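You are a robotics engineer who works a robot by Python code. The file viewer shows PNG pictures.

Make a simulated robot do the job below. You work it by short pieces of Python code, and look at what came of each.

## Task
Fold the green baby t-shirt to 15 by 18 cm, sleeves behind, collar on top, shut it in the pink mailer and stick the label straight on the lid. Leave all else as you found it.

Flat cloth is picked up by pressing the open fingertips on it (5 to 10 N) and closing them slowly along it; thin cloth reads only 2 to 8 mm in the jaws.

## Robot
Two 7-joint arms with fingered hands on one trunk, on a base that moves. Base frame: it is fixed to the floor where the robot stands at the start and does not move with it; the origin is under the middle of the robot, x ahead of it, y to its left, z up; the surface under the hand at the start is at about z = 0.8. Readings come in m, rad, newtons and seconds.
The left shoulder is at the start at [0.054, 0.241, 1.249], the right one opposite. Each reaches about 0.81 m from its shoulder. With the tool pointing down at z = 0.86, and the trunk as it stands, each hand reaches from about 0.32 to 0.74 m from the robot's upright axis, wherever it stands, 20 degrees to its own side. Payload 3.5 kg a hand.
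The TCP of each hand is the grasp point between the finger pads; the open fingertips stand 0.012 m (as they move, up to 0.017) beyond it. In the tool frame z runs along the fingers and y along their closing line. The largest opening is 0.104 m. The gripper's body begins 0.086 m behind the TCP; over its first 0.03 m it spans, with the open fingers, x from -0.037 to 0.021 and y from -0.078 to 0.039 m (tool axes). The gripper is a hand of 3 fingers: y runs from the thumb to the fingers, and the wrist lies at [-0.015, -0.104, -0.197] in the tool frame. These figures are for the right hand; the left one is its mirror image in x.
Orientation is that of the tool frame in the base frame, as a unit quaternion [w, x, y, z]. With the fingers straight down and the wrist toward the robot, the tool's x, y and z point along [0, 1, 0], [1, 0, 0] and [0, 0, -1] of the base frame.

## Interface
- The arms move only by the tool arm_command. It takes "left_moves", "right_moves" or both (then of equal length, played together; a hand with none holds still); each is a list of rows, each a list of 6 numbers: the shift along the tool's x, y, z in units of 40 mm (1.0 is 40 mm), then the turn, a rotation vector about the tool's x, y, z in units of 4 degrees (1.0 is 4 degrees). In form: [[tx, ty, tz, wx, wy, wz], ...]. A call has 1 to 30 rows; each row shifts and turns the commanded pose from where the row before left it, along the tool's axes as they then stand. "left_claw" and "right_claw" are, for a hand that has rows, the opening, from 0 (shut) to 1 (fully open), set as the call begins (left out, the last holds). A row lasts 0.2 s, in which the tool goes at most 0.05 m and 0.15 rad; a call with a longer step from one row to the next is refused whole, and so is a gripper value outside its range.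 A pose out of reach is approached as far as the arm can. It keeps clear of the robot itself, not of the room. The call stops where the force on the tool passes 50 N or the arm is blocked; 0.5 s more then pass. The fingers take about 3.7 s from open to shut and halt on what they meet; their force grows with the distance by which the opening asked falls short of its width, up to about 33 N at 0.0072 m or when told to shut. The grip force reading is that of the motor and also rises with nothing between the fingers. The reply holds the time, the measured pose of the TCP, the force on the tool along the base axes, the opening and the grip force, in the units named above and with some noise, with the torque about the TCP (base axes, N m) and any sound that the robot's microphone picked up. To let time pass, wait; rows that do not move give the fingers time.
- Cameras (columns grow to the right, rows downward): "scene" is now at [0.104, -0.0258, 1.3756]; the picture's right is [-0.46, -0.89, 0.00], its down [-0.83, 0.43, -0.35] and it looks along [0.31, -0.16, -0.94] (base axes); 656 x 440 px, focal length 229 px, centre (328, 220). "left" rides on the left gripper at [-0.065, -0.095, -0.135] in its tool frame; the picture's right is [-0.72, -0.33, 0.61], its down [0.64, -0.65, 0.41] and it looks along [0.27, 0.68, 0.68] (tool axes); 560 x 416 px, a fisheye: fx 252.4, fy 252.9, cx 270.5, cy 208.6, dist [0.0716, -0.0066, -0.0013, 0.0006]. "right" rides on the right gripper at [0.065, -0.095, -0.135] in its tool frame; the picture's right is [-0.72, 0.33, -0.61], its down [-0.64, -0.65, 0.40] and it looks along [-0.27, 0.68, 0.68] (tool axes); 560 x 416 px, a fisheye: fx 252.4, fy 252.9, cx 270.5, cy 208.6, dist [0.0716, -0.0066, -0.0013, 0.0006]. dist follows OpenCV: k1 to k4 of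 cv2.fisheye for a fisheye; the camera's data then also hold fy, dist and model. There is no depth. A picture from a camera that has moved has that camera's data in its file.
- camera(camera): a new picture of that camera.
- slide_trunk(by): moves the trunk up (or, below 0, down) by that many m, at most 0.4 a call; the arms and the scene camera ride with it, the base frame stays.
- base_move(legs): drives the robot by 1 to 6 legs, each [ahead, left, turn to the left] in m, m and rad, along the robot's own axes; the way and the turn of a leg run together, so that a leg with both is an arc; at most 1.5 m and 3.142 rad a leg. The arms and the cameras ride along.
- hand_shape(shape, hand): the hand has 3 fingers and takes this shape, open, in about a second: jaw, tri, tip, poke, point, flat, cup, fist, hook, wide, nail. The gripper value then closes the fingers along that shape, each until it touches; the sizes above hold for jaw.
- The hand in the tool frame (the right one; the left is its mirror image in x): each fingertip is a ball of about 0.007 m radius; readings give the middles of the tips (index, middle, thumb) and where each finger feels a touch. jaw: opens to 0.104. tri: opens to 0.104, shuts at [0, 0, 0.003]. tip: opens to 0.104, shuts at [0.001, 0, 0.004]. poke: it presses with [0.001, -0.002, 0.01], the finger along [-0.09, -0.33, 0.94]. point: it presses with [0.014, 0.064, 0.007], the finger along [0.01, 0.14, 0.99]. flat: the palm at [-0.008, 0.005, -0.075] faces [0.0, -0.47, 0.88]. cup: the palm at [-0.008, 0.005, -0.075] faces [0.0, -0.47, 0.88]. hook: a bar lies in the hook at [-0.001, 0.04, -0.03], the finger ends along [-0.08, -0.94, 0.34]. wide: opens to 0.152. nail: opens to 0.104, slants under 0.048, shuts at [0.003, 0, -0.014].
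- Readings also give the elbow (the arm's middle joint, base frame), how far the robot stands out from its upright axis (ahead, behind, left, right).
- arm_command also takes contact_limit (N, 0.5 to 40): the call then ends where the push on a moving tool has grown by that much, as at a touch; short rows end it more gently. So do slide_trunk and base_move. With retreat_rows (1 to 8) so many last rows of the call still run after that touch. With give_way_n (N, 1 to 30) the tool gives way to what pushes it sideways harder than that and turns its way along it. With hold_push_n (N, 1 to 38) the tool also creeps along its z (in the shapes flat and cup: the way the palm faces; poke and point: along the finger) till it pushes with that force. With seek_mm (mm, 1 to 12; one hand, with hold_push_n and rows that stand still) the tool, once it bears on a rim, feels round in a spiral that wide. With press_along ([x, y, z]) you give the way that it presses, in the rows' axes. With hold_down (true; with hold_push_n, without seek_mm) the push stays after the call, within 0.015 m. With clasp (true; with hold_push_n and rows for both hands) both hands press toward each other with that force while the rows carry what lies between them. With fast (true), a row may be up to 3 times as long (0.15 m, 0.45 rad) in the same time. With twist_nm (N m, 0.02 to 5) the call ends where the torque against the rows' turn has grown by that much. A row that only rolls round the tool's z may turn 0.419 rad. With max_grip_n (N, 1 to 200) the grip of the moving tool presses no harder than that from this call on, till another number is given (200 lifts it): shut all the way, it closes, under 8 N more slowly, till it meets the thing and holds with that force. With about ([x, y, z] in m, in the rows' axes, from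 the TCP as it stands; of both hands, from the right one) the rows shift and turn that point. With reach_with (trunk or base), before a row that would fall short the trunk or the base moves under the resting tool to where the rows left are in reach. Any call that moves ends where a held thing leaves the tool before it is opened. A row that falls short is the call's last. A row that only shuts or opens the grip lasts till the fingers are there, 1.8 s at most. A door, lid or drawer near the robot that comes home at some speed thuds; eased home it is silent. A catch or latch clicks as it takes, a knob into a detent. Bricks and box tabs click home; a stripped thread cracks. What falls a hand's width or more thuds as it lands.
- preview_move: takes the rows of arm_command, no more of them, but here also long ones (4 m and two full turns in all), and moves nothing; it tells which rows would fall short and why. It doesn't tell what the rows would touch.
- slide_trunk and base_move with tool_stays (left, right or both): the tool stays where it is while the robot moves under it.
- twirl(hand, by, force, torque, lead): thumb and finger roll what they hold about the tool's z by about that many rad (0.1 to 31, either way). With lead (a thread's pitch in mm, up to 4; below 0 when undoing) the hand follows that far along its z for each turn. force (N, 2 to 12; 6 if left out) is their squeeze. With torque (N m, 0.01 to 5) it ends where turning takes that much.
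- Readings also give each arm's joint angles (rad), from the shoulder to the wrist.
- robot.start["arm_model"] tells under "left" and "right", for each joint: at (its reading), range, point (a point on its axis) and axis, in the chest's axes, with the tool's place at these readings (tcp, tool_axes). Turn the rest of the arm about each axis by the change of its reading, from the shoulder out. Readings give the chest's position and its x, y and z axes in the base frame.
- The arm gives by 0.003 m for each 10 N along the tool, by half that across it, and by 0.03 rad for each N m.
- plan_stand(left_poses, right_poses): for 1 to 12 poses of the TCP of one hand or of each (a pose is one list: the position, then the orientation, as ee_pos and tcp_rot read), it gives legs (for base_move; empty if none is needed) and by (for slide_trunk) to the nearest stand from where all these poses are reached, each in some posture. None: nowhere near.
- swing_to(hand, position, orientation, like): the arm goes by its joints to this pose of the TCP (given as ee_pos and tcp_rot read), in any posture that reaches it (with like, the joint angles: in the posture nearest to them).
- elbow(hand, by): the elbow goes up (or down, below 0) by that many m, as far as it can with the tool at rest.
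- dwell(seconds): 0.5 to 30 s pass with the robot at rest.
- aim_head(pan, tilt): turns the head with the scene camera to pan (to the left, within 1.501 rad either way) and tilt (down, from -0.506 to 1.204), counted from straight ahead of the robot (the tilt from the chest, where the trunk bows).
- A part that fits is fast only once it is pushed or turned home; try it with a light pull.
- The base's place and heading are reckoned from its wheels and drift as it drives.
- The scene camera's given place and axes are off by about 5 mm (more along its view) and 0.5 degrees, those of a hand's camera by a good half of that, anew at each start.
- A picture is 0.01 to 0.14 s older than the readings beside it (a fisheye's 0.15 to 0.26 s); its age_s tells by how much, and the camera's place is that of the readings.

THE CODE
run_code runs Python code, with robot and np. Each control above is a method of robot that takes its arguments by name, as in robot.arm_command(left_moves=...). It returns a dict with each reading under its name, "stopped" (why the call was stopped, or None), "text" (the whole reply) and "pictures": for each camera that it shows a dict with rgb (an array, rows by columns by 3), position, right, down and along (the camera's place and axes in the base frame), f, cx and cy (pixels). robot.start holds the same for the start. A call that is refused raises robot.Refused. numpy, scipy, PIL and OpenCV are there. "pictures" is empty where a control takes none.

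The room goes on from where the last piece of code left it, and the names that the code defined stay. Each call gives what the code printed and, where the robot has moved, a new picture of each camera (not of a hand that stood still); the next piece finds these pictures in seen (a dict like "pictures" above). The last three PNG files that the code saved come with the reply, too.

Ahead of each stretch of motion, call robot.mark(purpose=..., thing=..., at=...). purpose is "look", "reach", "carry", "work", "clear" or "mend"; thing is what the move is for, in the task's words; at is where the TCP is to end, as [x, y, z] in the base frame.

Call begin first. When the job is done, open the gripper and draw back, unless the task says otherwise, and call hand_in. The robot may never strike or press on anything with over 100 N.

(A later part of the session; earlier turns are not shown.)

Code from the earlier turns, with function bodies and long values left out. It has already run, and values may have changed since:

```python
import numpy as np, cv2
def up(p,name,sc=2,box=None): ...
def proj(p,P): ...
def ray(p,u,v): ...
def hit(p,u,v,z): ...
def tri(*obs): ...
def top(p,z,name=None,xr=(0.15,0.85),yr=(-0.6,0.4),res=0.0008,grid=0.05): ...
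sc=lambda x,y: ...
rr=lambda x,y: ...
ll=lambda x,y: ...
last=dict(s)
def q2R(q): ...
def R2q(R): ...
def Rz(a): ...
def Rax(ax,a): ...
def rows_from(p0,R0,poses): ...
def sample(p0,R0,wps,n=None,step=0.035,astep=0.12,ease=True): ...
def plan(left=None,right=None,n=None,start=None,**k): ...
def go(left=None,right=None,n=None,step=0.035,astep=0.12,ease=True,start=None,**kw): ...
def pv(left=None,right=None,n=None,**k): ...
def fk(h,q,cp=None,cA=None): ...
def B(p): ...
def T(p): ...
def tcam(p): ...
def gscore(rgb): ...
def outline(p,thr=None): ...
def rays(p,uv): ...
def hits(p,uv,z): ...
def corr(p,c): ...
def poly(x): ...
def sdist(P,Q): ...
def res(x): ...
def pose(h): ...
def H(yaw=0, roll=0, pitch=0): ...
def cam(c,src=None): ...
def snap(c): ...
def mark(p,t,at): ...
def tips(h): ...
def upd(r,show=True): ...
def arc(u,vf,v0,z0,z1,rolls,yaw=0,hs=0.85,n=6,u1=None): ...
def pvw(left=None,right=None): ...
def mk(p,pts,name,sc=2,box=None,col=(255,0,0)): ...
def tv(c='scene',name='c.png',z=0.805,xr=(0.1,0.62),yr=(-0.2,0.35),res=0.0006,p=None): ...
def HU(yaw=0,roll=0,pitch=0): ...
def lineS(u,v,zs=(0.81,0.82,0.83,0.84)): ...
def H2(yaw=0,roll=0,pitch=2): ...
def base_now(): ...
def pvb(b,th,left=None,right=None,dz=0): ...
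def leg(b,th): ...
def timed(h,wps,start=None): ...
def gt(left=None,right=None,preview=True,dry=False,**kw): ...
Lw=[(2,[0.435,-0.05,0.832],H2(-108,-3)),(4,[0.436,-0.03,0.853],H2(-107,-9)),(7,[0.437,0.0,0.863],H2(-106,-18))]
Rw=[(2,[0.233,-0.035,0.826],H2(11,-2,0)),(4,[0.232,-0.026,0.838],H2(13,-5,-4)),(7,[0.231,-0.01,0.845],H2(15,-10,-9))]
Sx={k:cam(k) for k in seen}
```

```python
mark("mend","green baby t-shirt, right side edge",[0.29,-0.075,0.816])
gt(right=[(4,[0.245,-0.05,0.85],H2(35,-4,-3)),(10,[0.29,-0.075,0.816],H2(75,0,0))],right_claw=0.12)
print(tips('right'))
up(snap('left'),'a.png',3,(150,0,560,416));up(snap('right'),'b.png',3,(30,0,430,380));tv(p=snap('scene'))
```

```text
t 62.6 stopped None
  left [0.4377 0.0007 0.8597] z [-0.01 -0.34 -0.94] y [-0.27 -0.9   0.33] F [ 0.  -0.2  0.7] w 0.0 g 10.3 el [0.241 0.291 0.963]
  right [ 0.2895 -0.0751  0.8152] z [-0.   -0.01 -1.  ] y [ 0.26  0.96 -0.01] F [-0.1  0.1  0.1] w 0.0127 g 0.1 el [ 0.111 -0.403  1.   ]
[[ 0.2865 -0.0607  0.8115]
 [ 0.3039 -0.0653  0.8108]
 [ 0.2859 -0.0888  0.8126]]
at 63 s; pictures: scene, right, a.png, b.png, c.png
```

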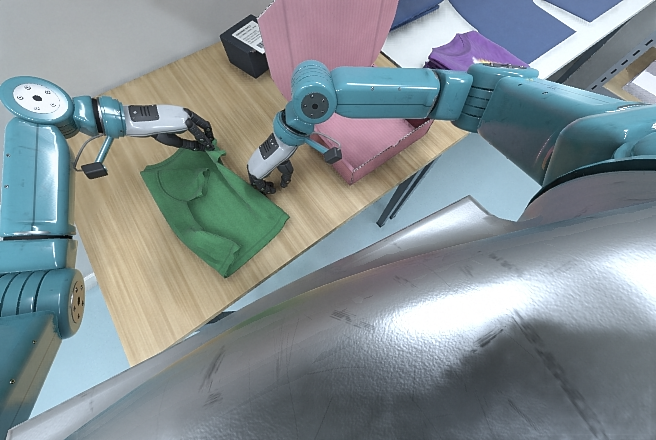

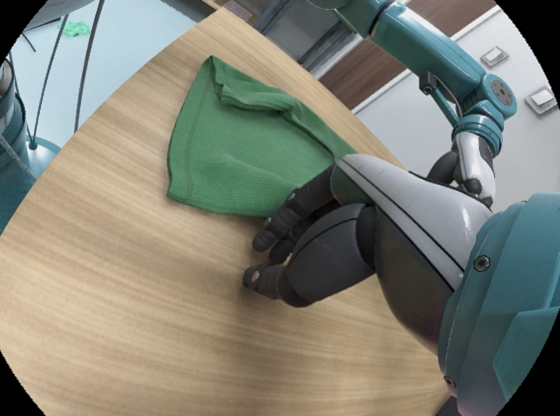

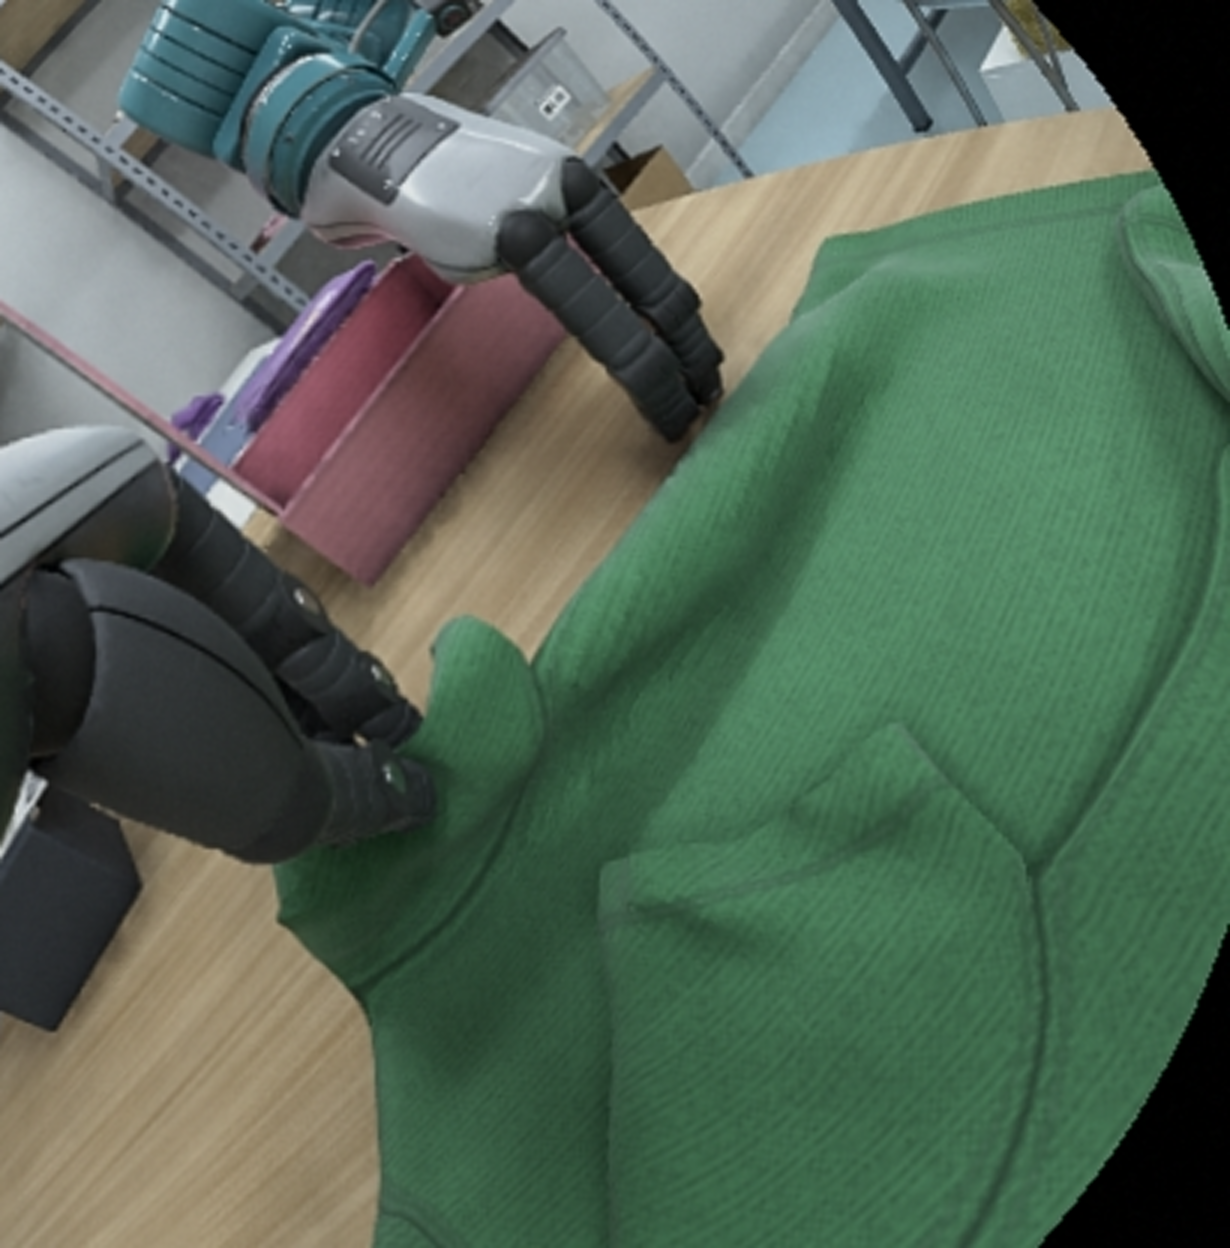

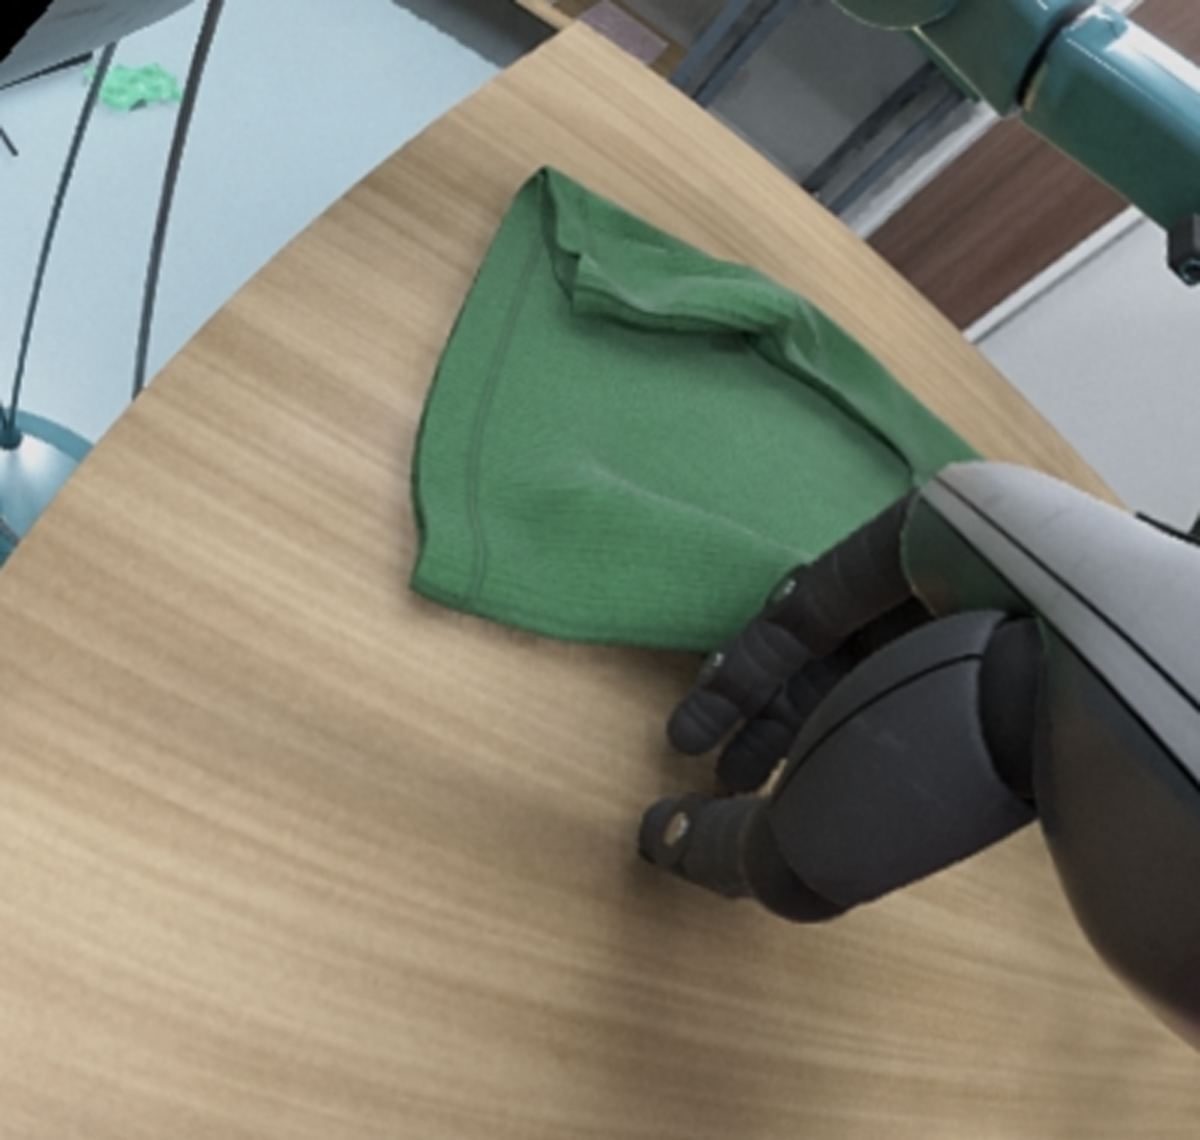

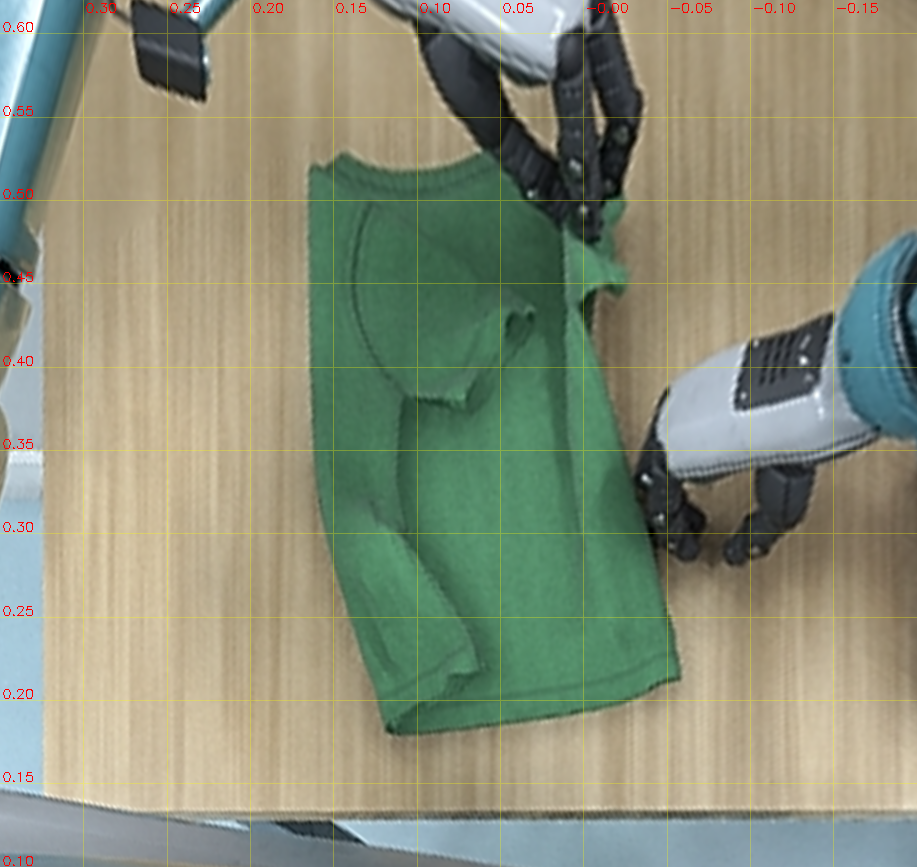

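```python
Sx={'left':snap('left'),'right':cam('right'),'scene':cam('scene')}
def onplane(p,u,v,z=0.805): return proj(p,[u,v,z])
print(tri((Sx['right'],167.3,195.7),(Sx['scene'],*onplane(Sx['scene'],0.213,-0.058)),(Sx['left'],424.7,79.5)))
# side edge: match right-camera edge pixels against scene outline
ol=outline(Sx['scene'])
for px in((30+480/3,612/3),(30+560/3,640/3),(30+640/3,650/3),(30+705/3,652/3)):
    best=[]
    for z in np.arange(0.802,0.85,0.001):
        P=hit(Sx['right'],*px,z);q=proj(Sx['scene'],P);best.append((np.linalg.norm(ol-q,axis=1).min(),z,P))
    b=min(best,key=lambda t:t[0]);print(b)
print(hit(Sx['scene'],*onplane(Sx['scene'],0.435,0.0),0.853))
```

```text
(array([ 0.2116, -0.0575,  0.8088]), [np.float64(7.0), np.float64(0.1), np.float64(4.1)])
(np.float64(0.12858400060667757), np.float64(0.805), array([ 0.232 , -0.0556,  0.805 ]))
(np.float64(0.08223357900739257), np.float64(0.803), array([ 0.2532, -0.0509,  0.803 ]))
(np.float64(0.22937317053163078), np.float64(0.808), array([ 0.2725, -0.0459,  0.808 ]))
(np.float64(0.15125363199780228), np.float64(0.8160000000000001), array([ 0.2865, -0.0428,  0.816 ]))
[ 0.3923 -0.0017  0.853 ]
at 63 s; pictures: none, as the robot has not moved
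```

```python
mark("work","green baby t-shirt, fold right side in",[0.312,0.028,0.829])
gt(left=[(10,None,None),(14,[0.438,0.035,0.855],H2(-104,-30)),(18,[0.438,0.061,0.831],H2(-102,-42))],
   right=[(7,[0.32,-0.058,0.817],H2(30,14,0)),(10,[0.324,-0.02,0.817],H2(22,14,0)),(13,[0.321,0.0,0.827],H2(20,8,0)),(18,[0.312,0.028,0.829],H2(20,-5,0))],right_claw=0.06)
up(snap('left'),'a.png',3,(150,0,560,416));up(snap('right'),'b.png',3,(30,0,430,380));tv(p=snap('scene'))
```

```text
t 66.8 stopped None
  left [0.4376 0.0609 0.831 ] z [-0.01 -0.69 -0.72] y [-0.21 -0.7   0.68] F [ 0.3 -1.9  1.3] w 0.0 g 10.0 el [0.201 0.318 0.927]
  right [0.3112 0.0274 0.8306] z [ 0.   -0.08 -1.  ] y [ 0.94  0.34 -0.03] F [ 0.1  0.2 -0.4] w 0.0072 g 0.0 el [ 0.143 -0.262  0.946]
at 67 s; pictures: scene, right, left, a.png, b.png, c.png
```

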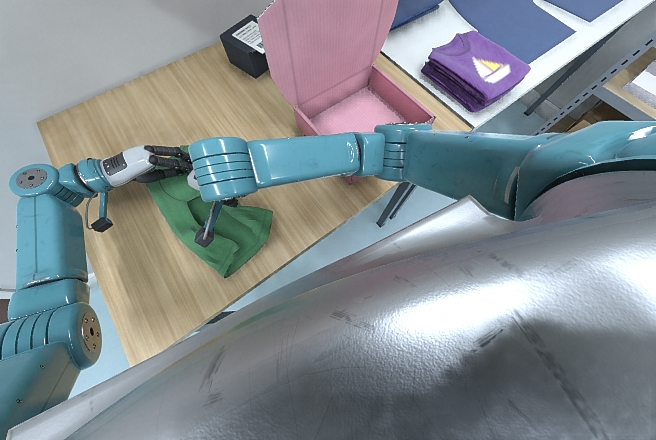

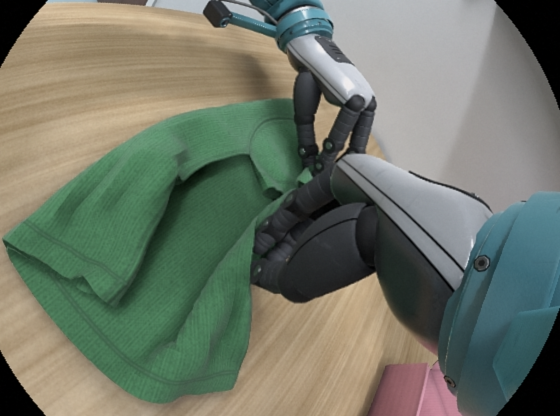

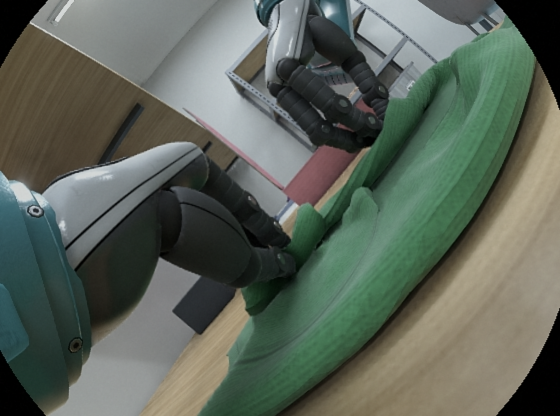

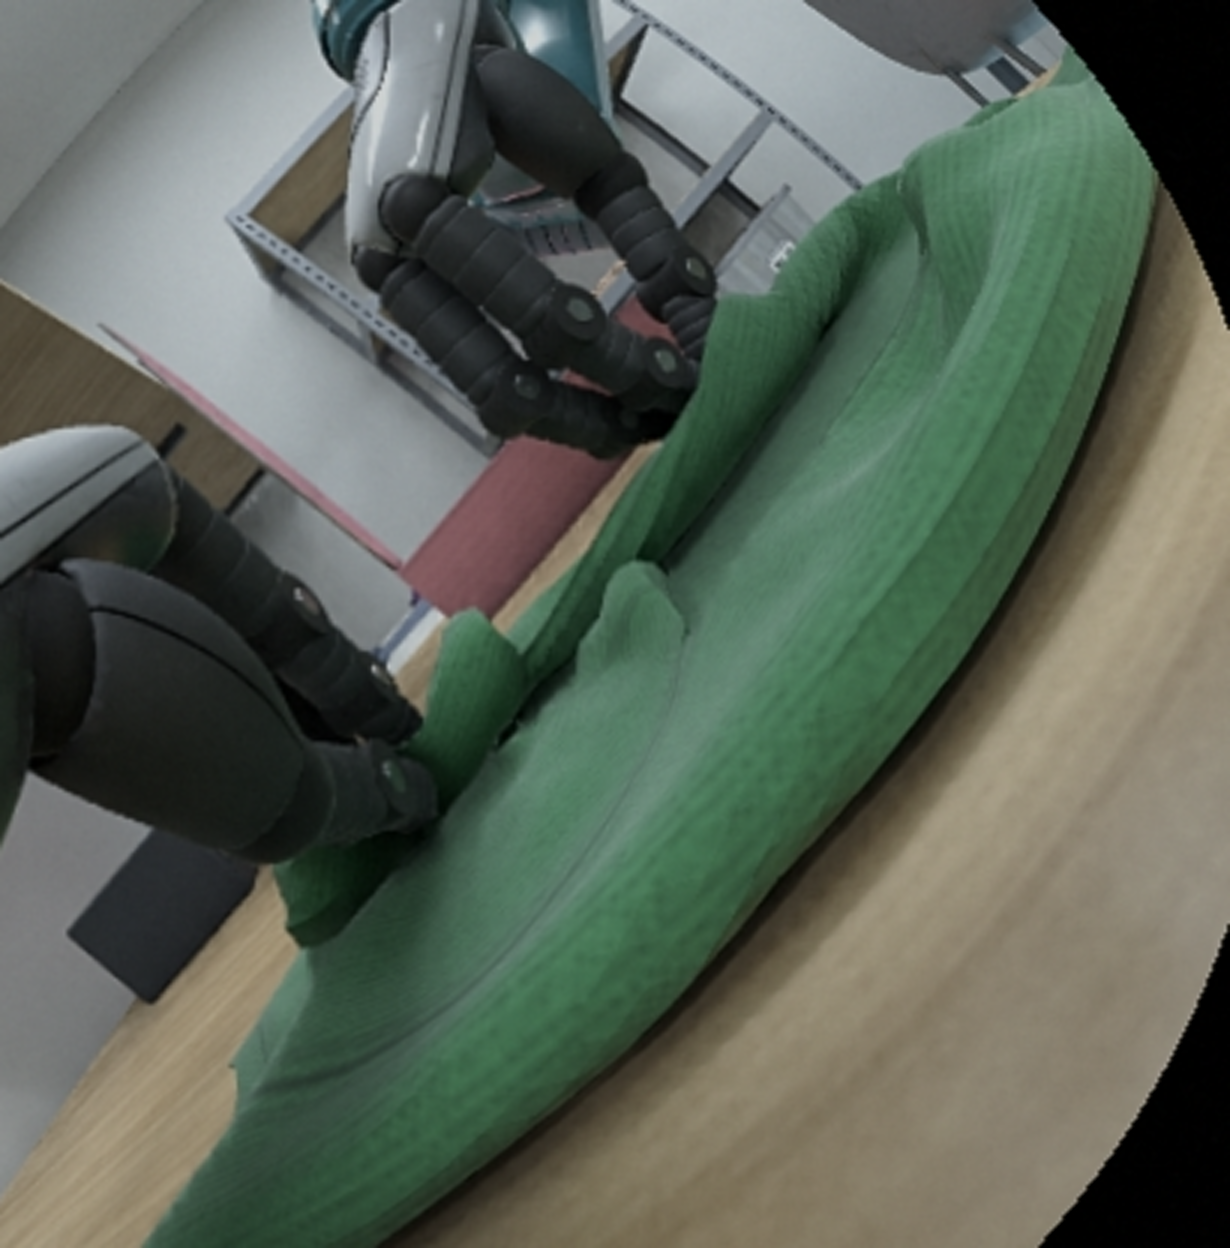

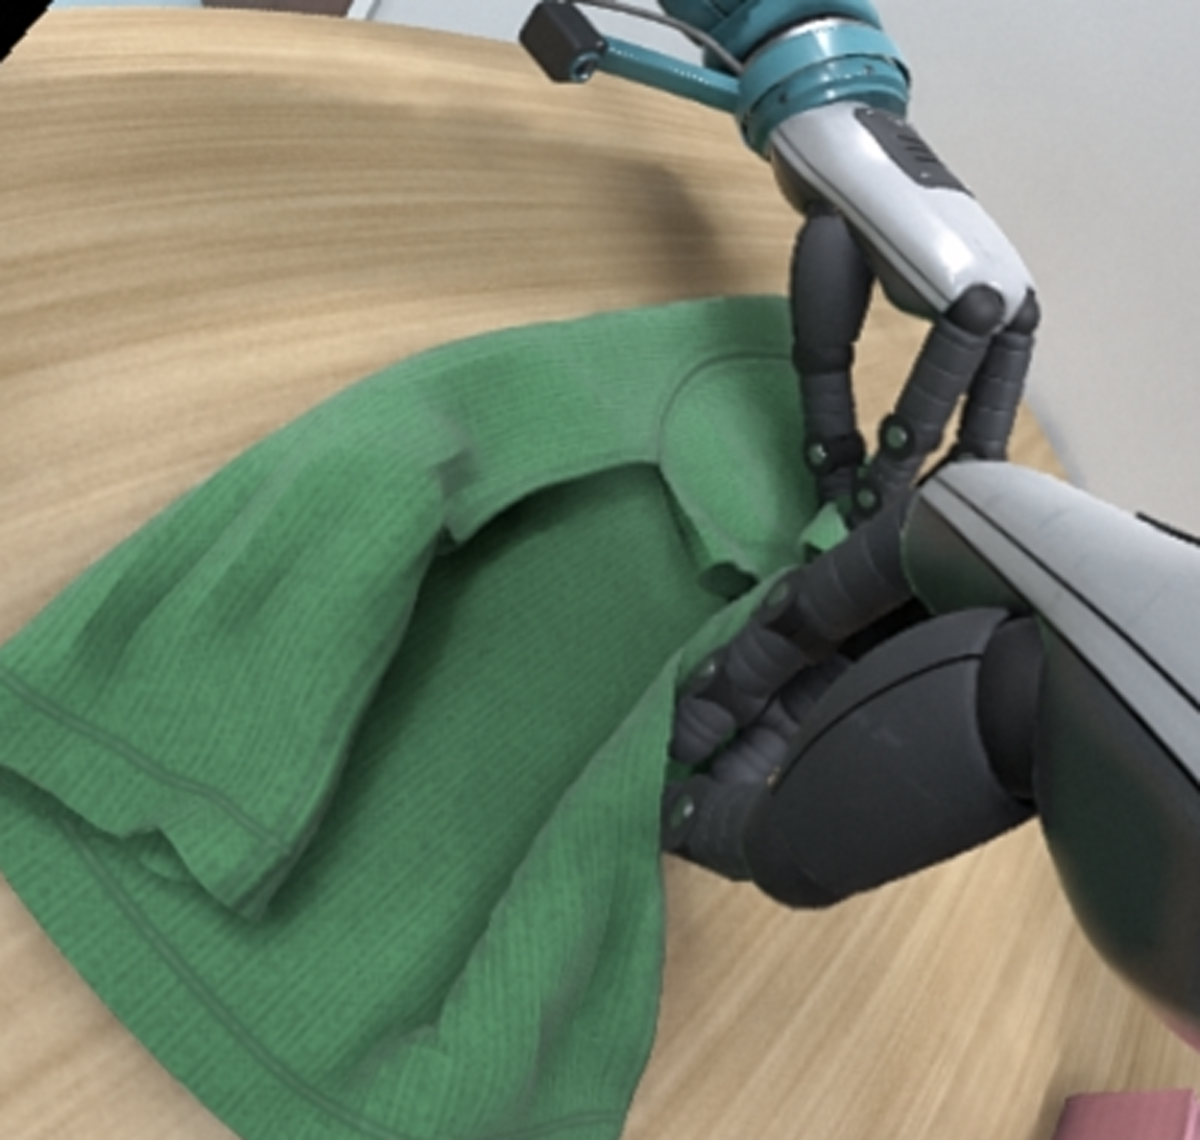

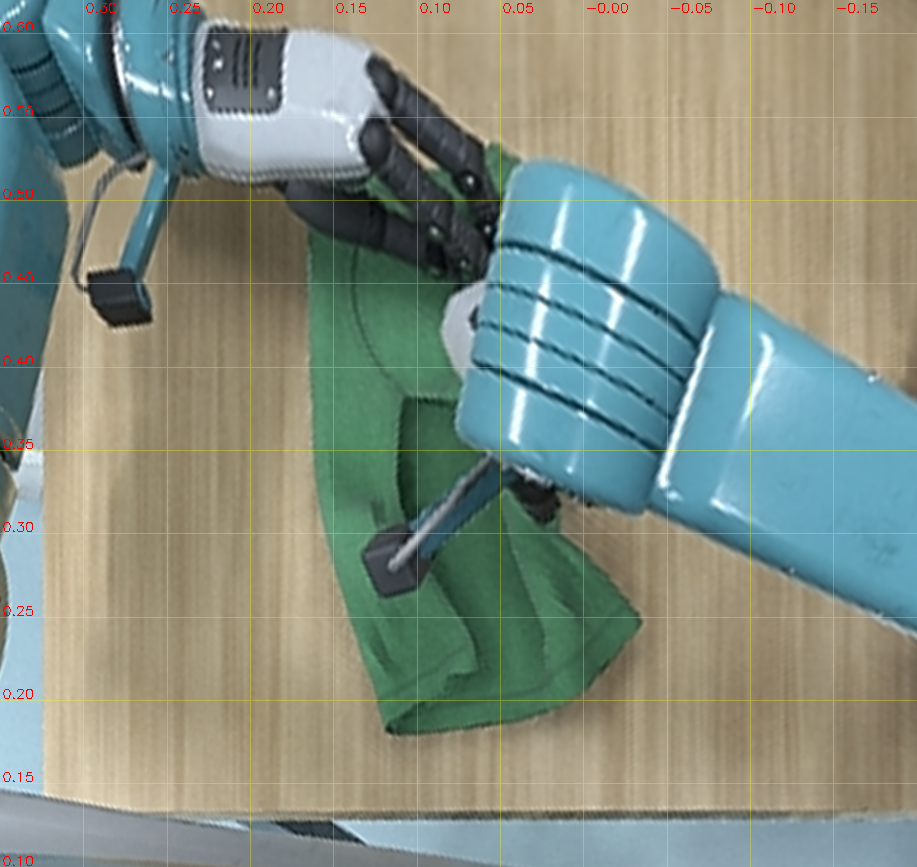

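```python
mark("work","green baby t-shirt, fold right side in",[0.205,0.045,0.827])
gt(right=[(4,[0.275,0.024,0.826],H2(26,-3,-3)),(8,[0.243,0.028,0.826],H2(33,0,-6)),(12,[0.215,0.042,0.827],H2(40,2,-9))])
up(snap('left'),'a.png',3,(150,0,560,416));up(snap('right'),'b.png',3,(30,0,430,380));tv(p=snap('scene'))
```

```text
t 69.7 stopped None
  left [0.4375 0.061  0.831 ] z [-0.01 -0.7  -0.72] y [-0.2  -0.7   0.68] F [-0.2 -1.6  1.4] w 0.0 g 10.0 el [0.201 0.317 0.926]
  right [0.2152 0.0429 0.8263] z [-0.12 -0.06 -0.99] y [ 0.76  0.64 -0.14] F [-0.1  0.7  0. ] w 0.0073 g 0.1 el [ 0.127 -0.279  0.934]
at 70 s; pictures: scene, right, a.png, b.png, c.png
```

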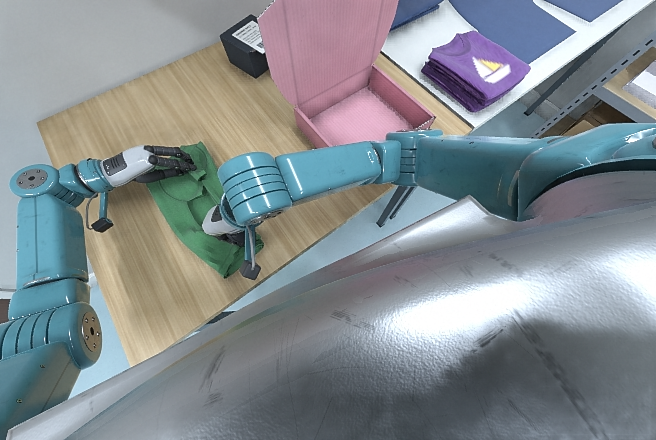

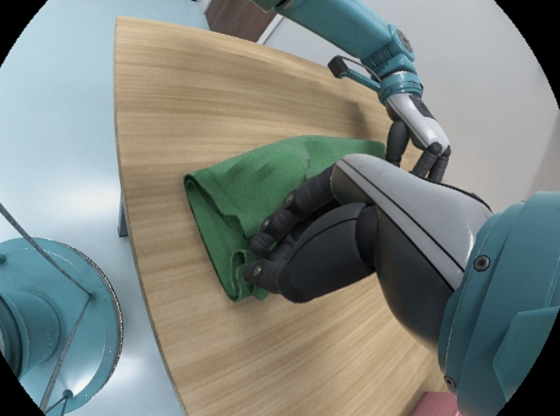

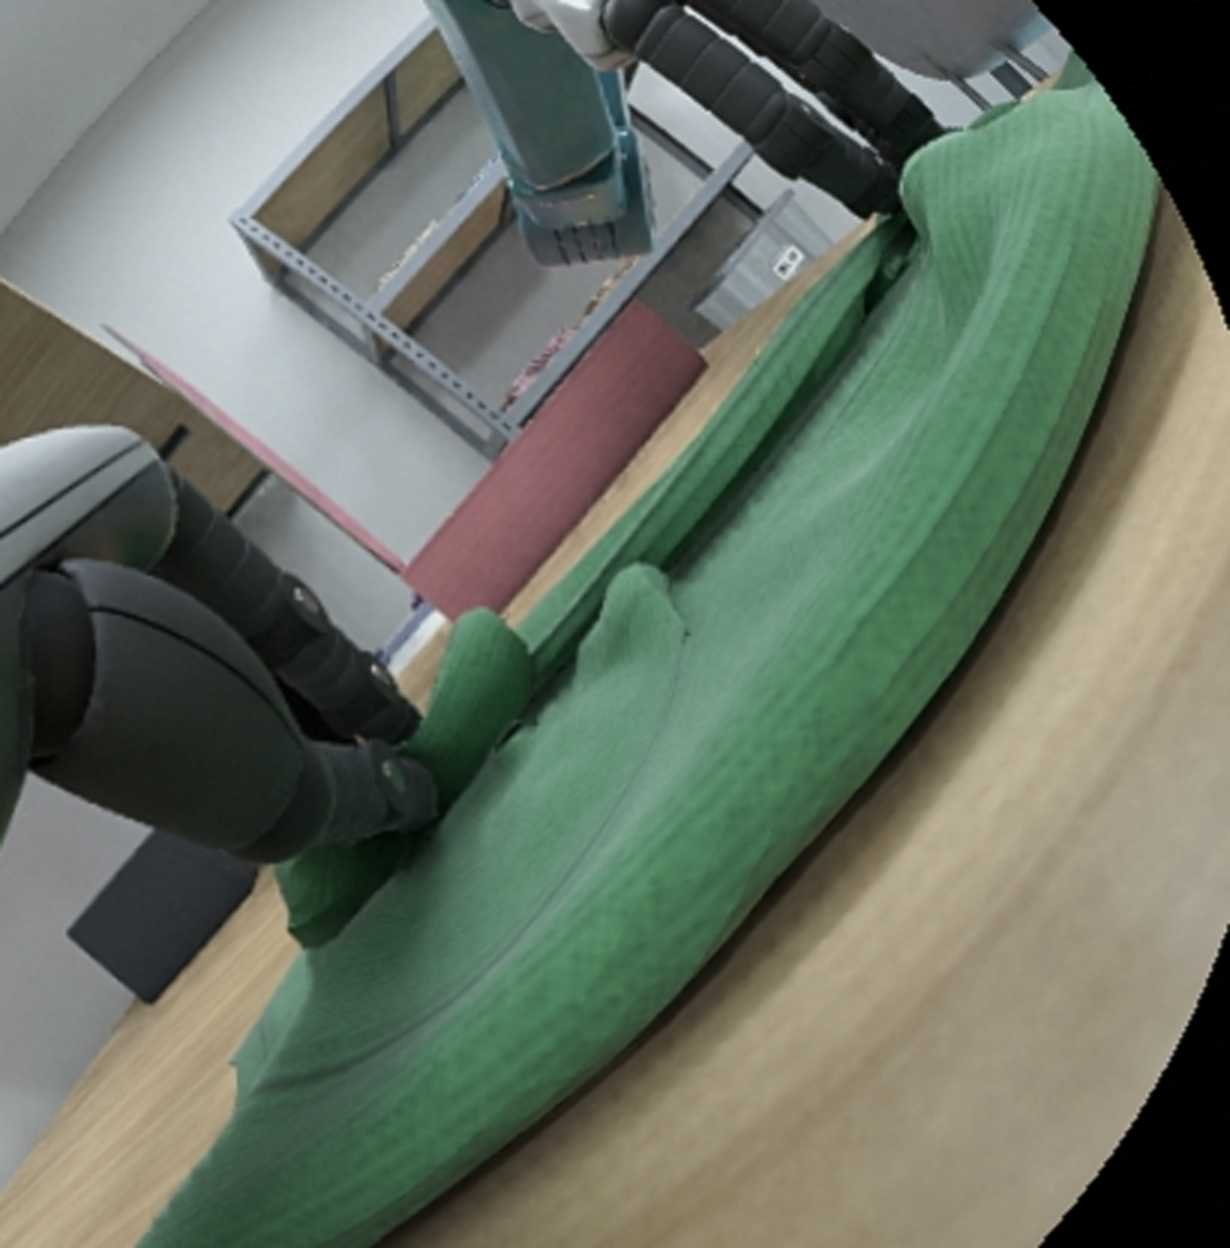

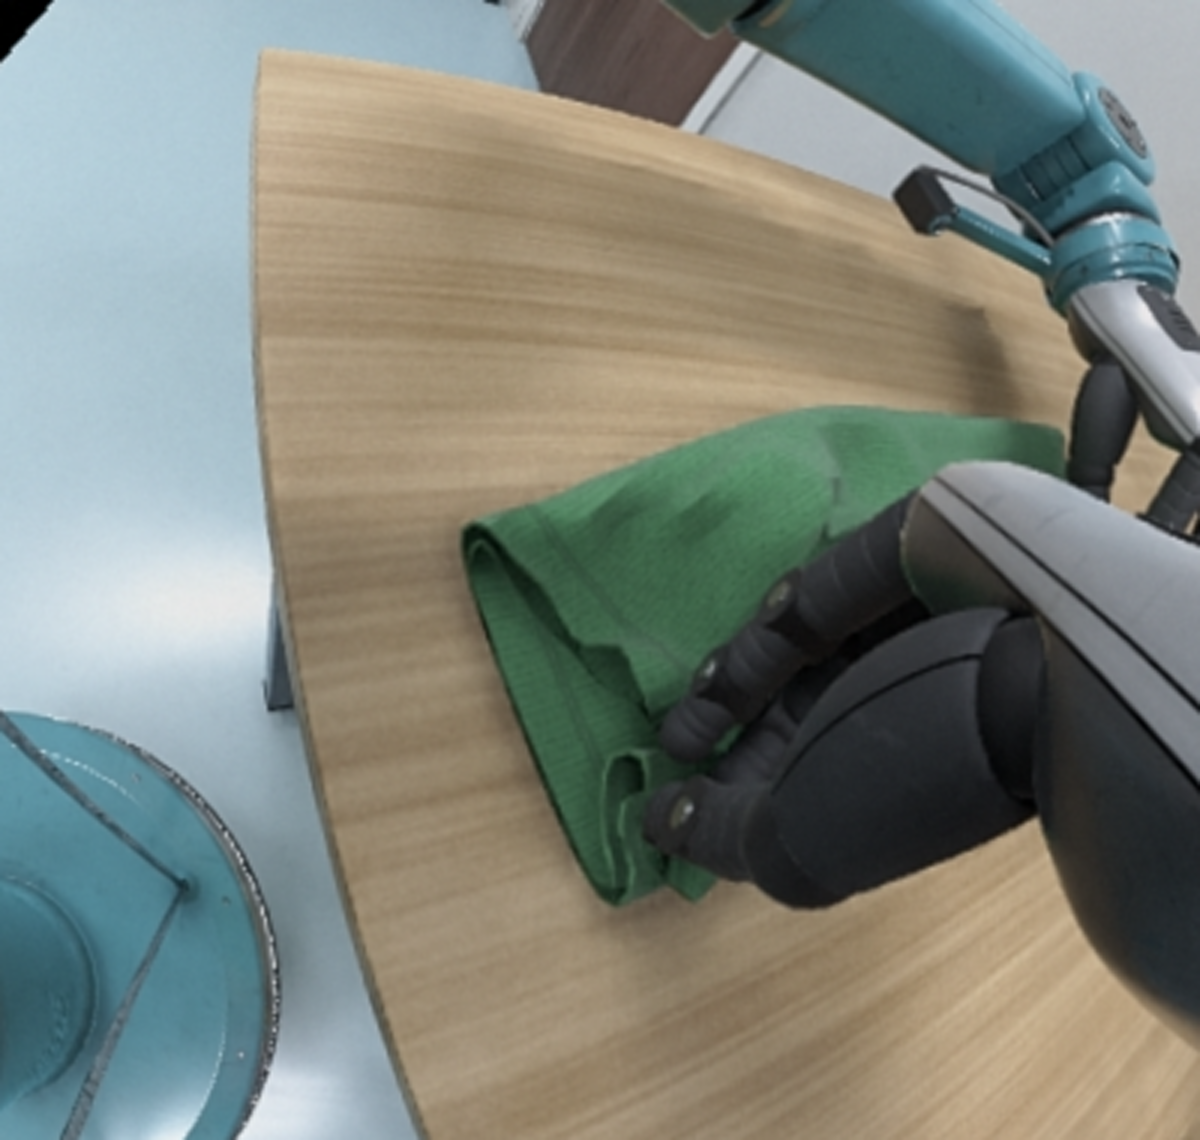

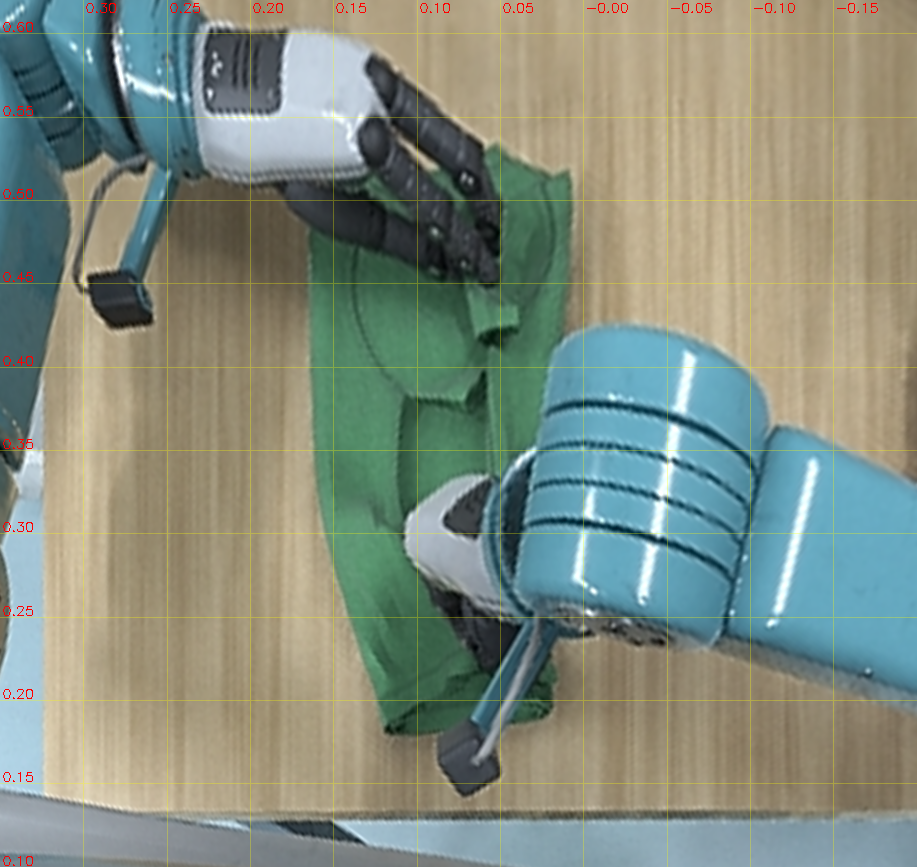

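```python
mark("reach","green baby t-shirt, right hem corner",[0.222,-0.012,0.822])
gt(right=[(2,[0.215,0.04,0.848],H2(40,4,-9)),(5,[0.219,0.0,0.848],H2(38,9,-7)),(8,[0.222,-0.014,0.822],H2(36,12,-6))],left=[(4,[0.438,0.068,0.831],H2(-102,-42))])
print(tips('right'))
up(snap('right'),'b.png',5,(150,130,380,340));tv(p=snap('scene'))
```

```text
t 71.8 stopped None
  left [0.4383 0.0681 0.8311] z [-0.01 -0.69 -0.72] y [-0.21 -0.7   0.68] F [ 0.  -1.9  1.2] w 0.0 g 9.9 el [0.201 0.321 0.927]
  right [ 0.222  -0.0147  0.8219] z [-0.09  0.14 -0.99] y [0.8  0.59 0.02] F [0.  0.4 0.8] w 0.0066 g 0.0 el [ 0.068 -0.367  0.928]
[[ 0.2267 -0.0034  0.82  ]
 [ 0.2364 -0.0165  0.816 ]
 [ 0.2127 -0.0211  0.8187]]
at 72 s; pictures: scene, right, left, b.png, c.png
```

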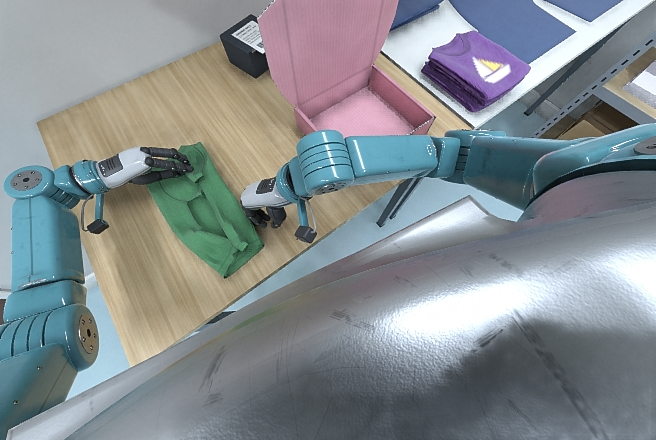

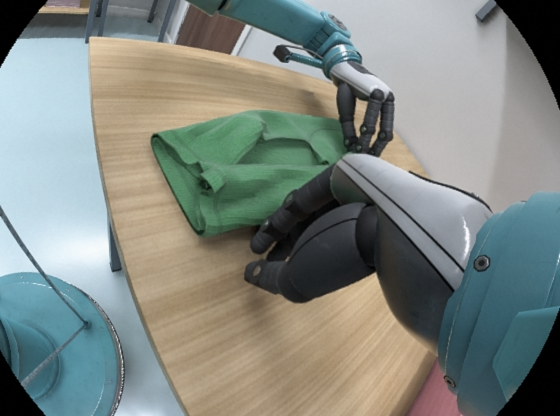

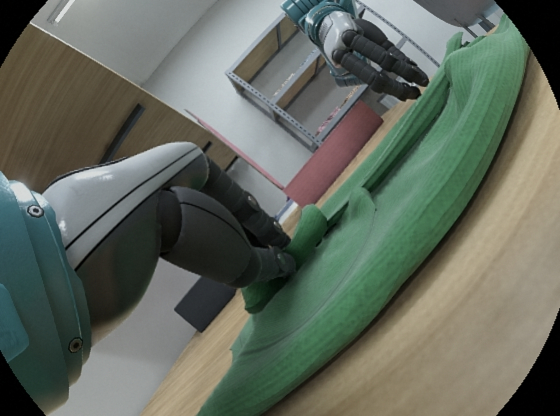

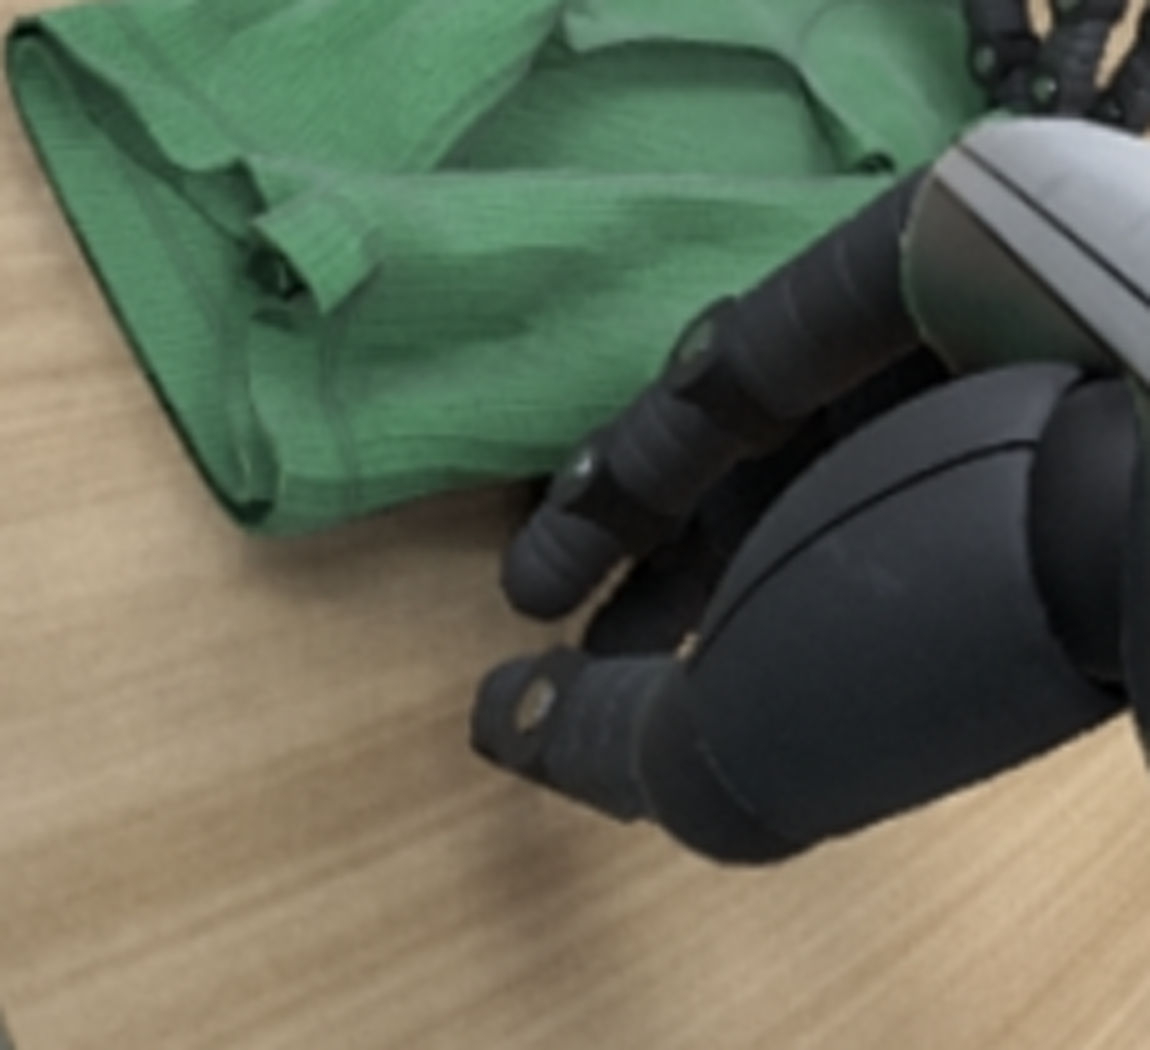

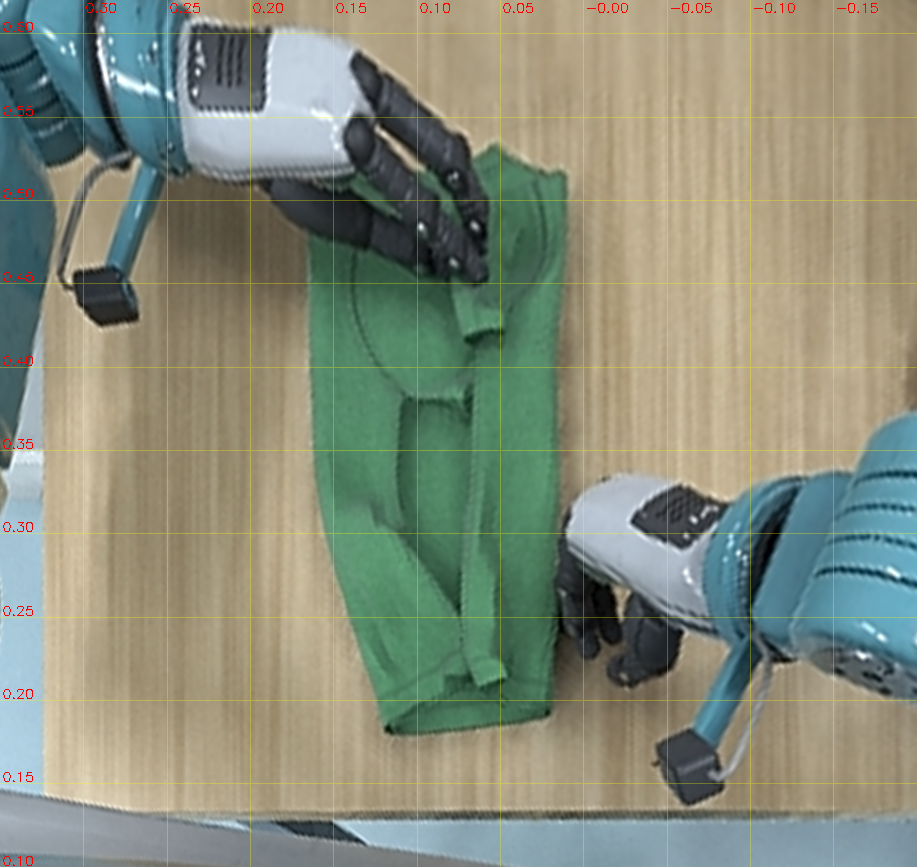

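```python
mark("clear","green baby t-shirt, right sleeve",[0.42,0.225,0.90])
gt(left=[(4,[0.439,0.078,0.837],H2(-102,-36)),(8,[0.436,0.11,0.834],H2(-98,-16)),(12,[0.428,0.16,0.836],H2(-92,-4)),(17,[0.42,0.225,0.90],H2(-80,0))],
   right=[(4,[0.24,-0.02,0.86],H2(36,8,-4)),(15,[0.41,-0.015,0.86],H2(35,3,0))],left_claw=0.2,right_claw=0.25)
up(snap('left'),'a.png',4,(200,100,500,416));up(snap('right'),'b.png',4,(50,30,350,330));tv(p=snap('scene'))
```

```text
t 75.6 stopped None
  left [0.4205 0.2246 0.9004] z [ 0.01 -0.03 -1.  ] y [ 0.17 -0.99  0.03] F [ 0.3 -0.4  0. ] w 0.0206 g 0.1 el [0.181 0.447 0.994]
  right [ 0.4099 -0.0138  0.8608] z [-0.    0.05 -1.  ] y [0.82 0.57 0.03] F [-0.3  0.6 -0.1] w 0.0268 g 0.0 el [ 0.162 -0.307  0.986]
at 76 s; pictures: scene, right, left, a.png, b.png, c.png
```

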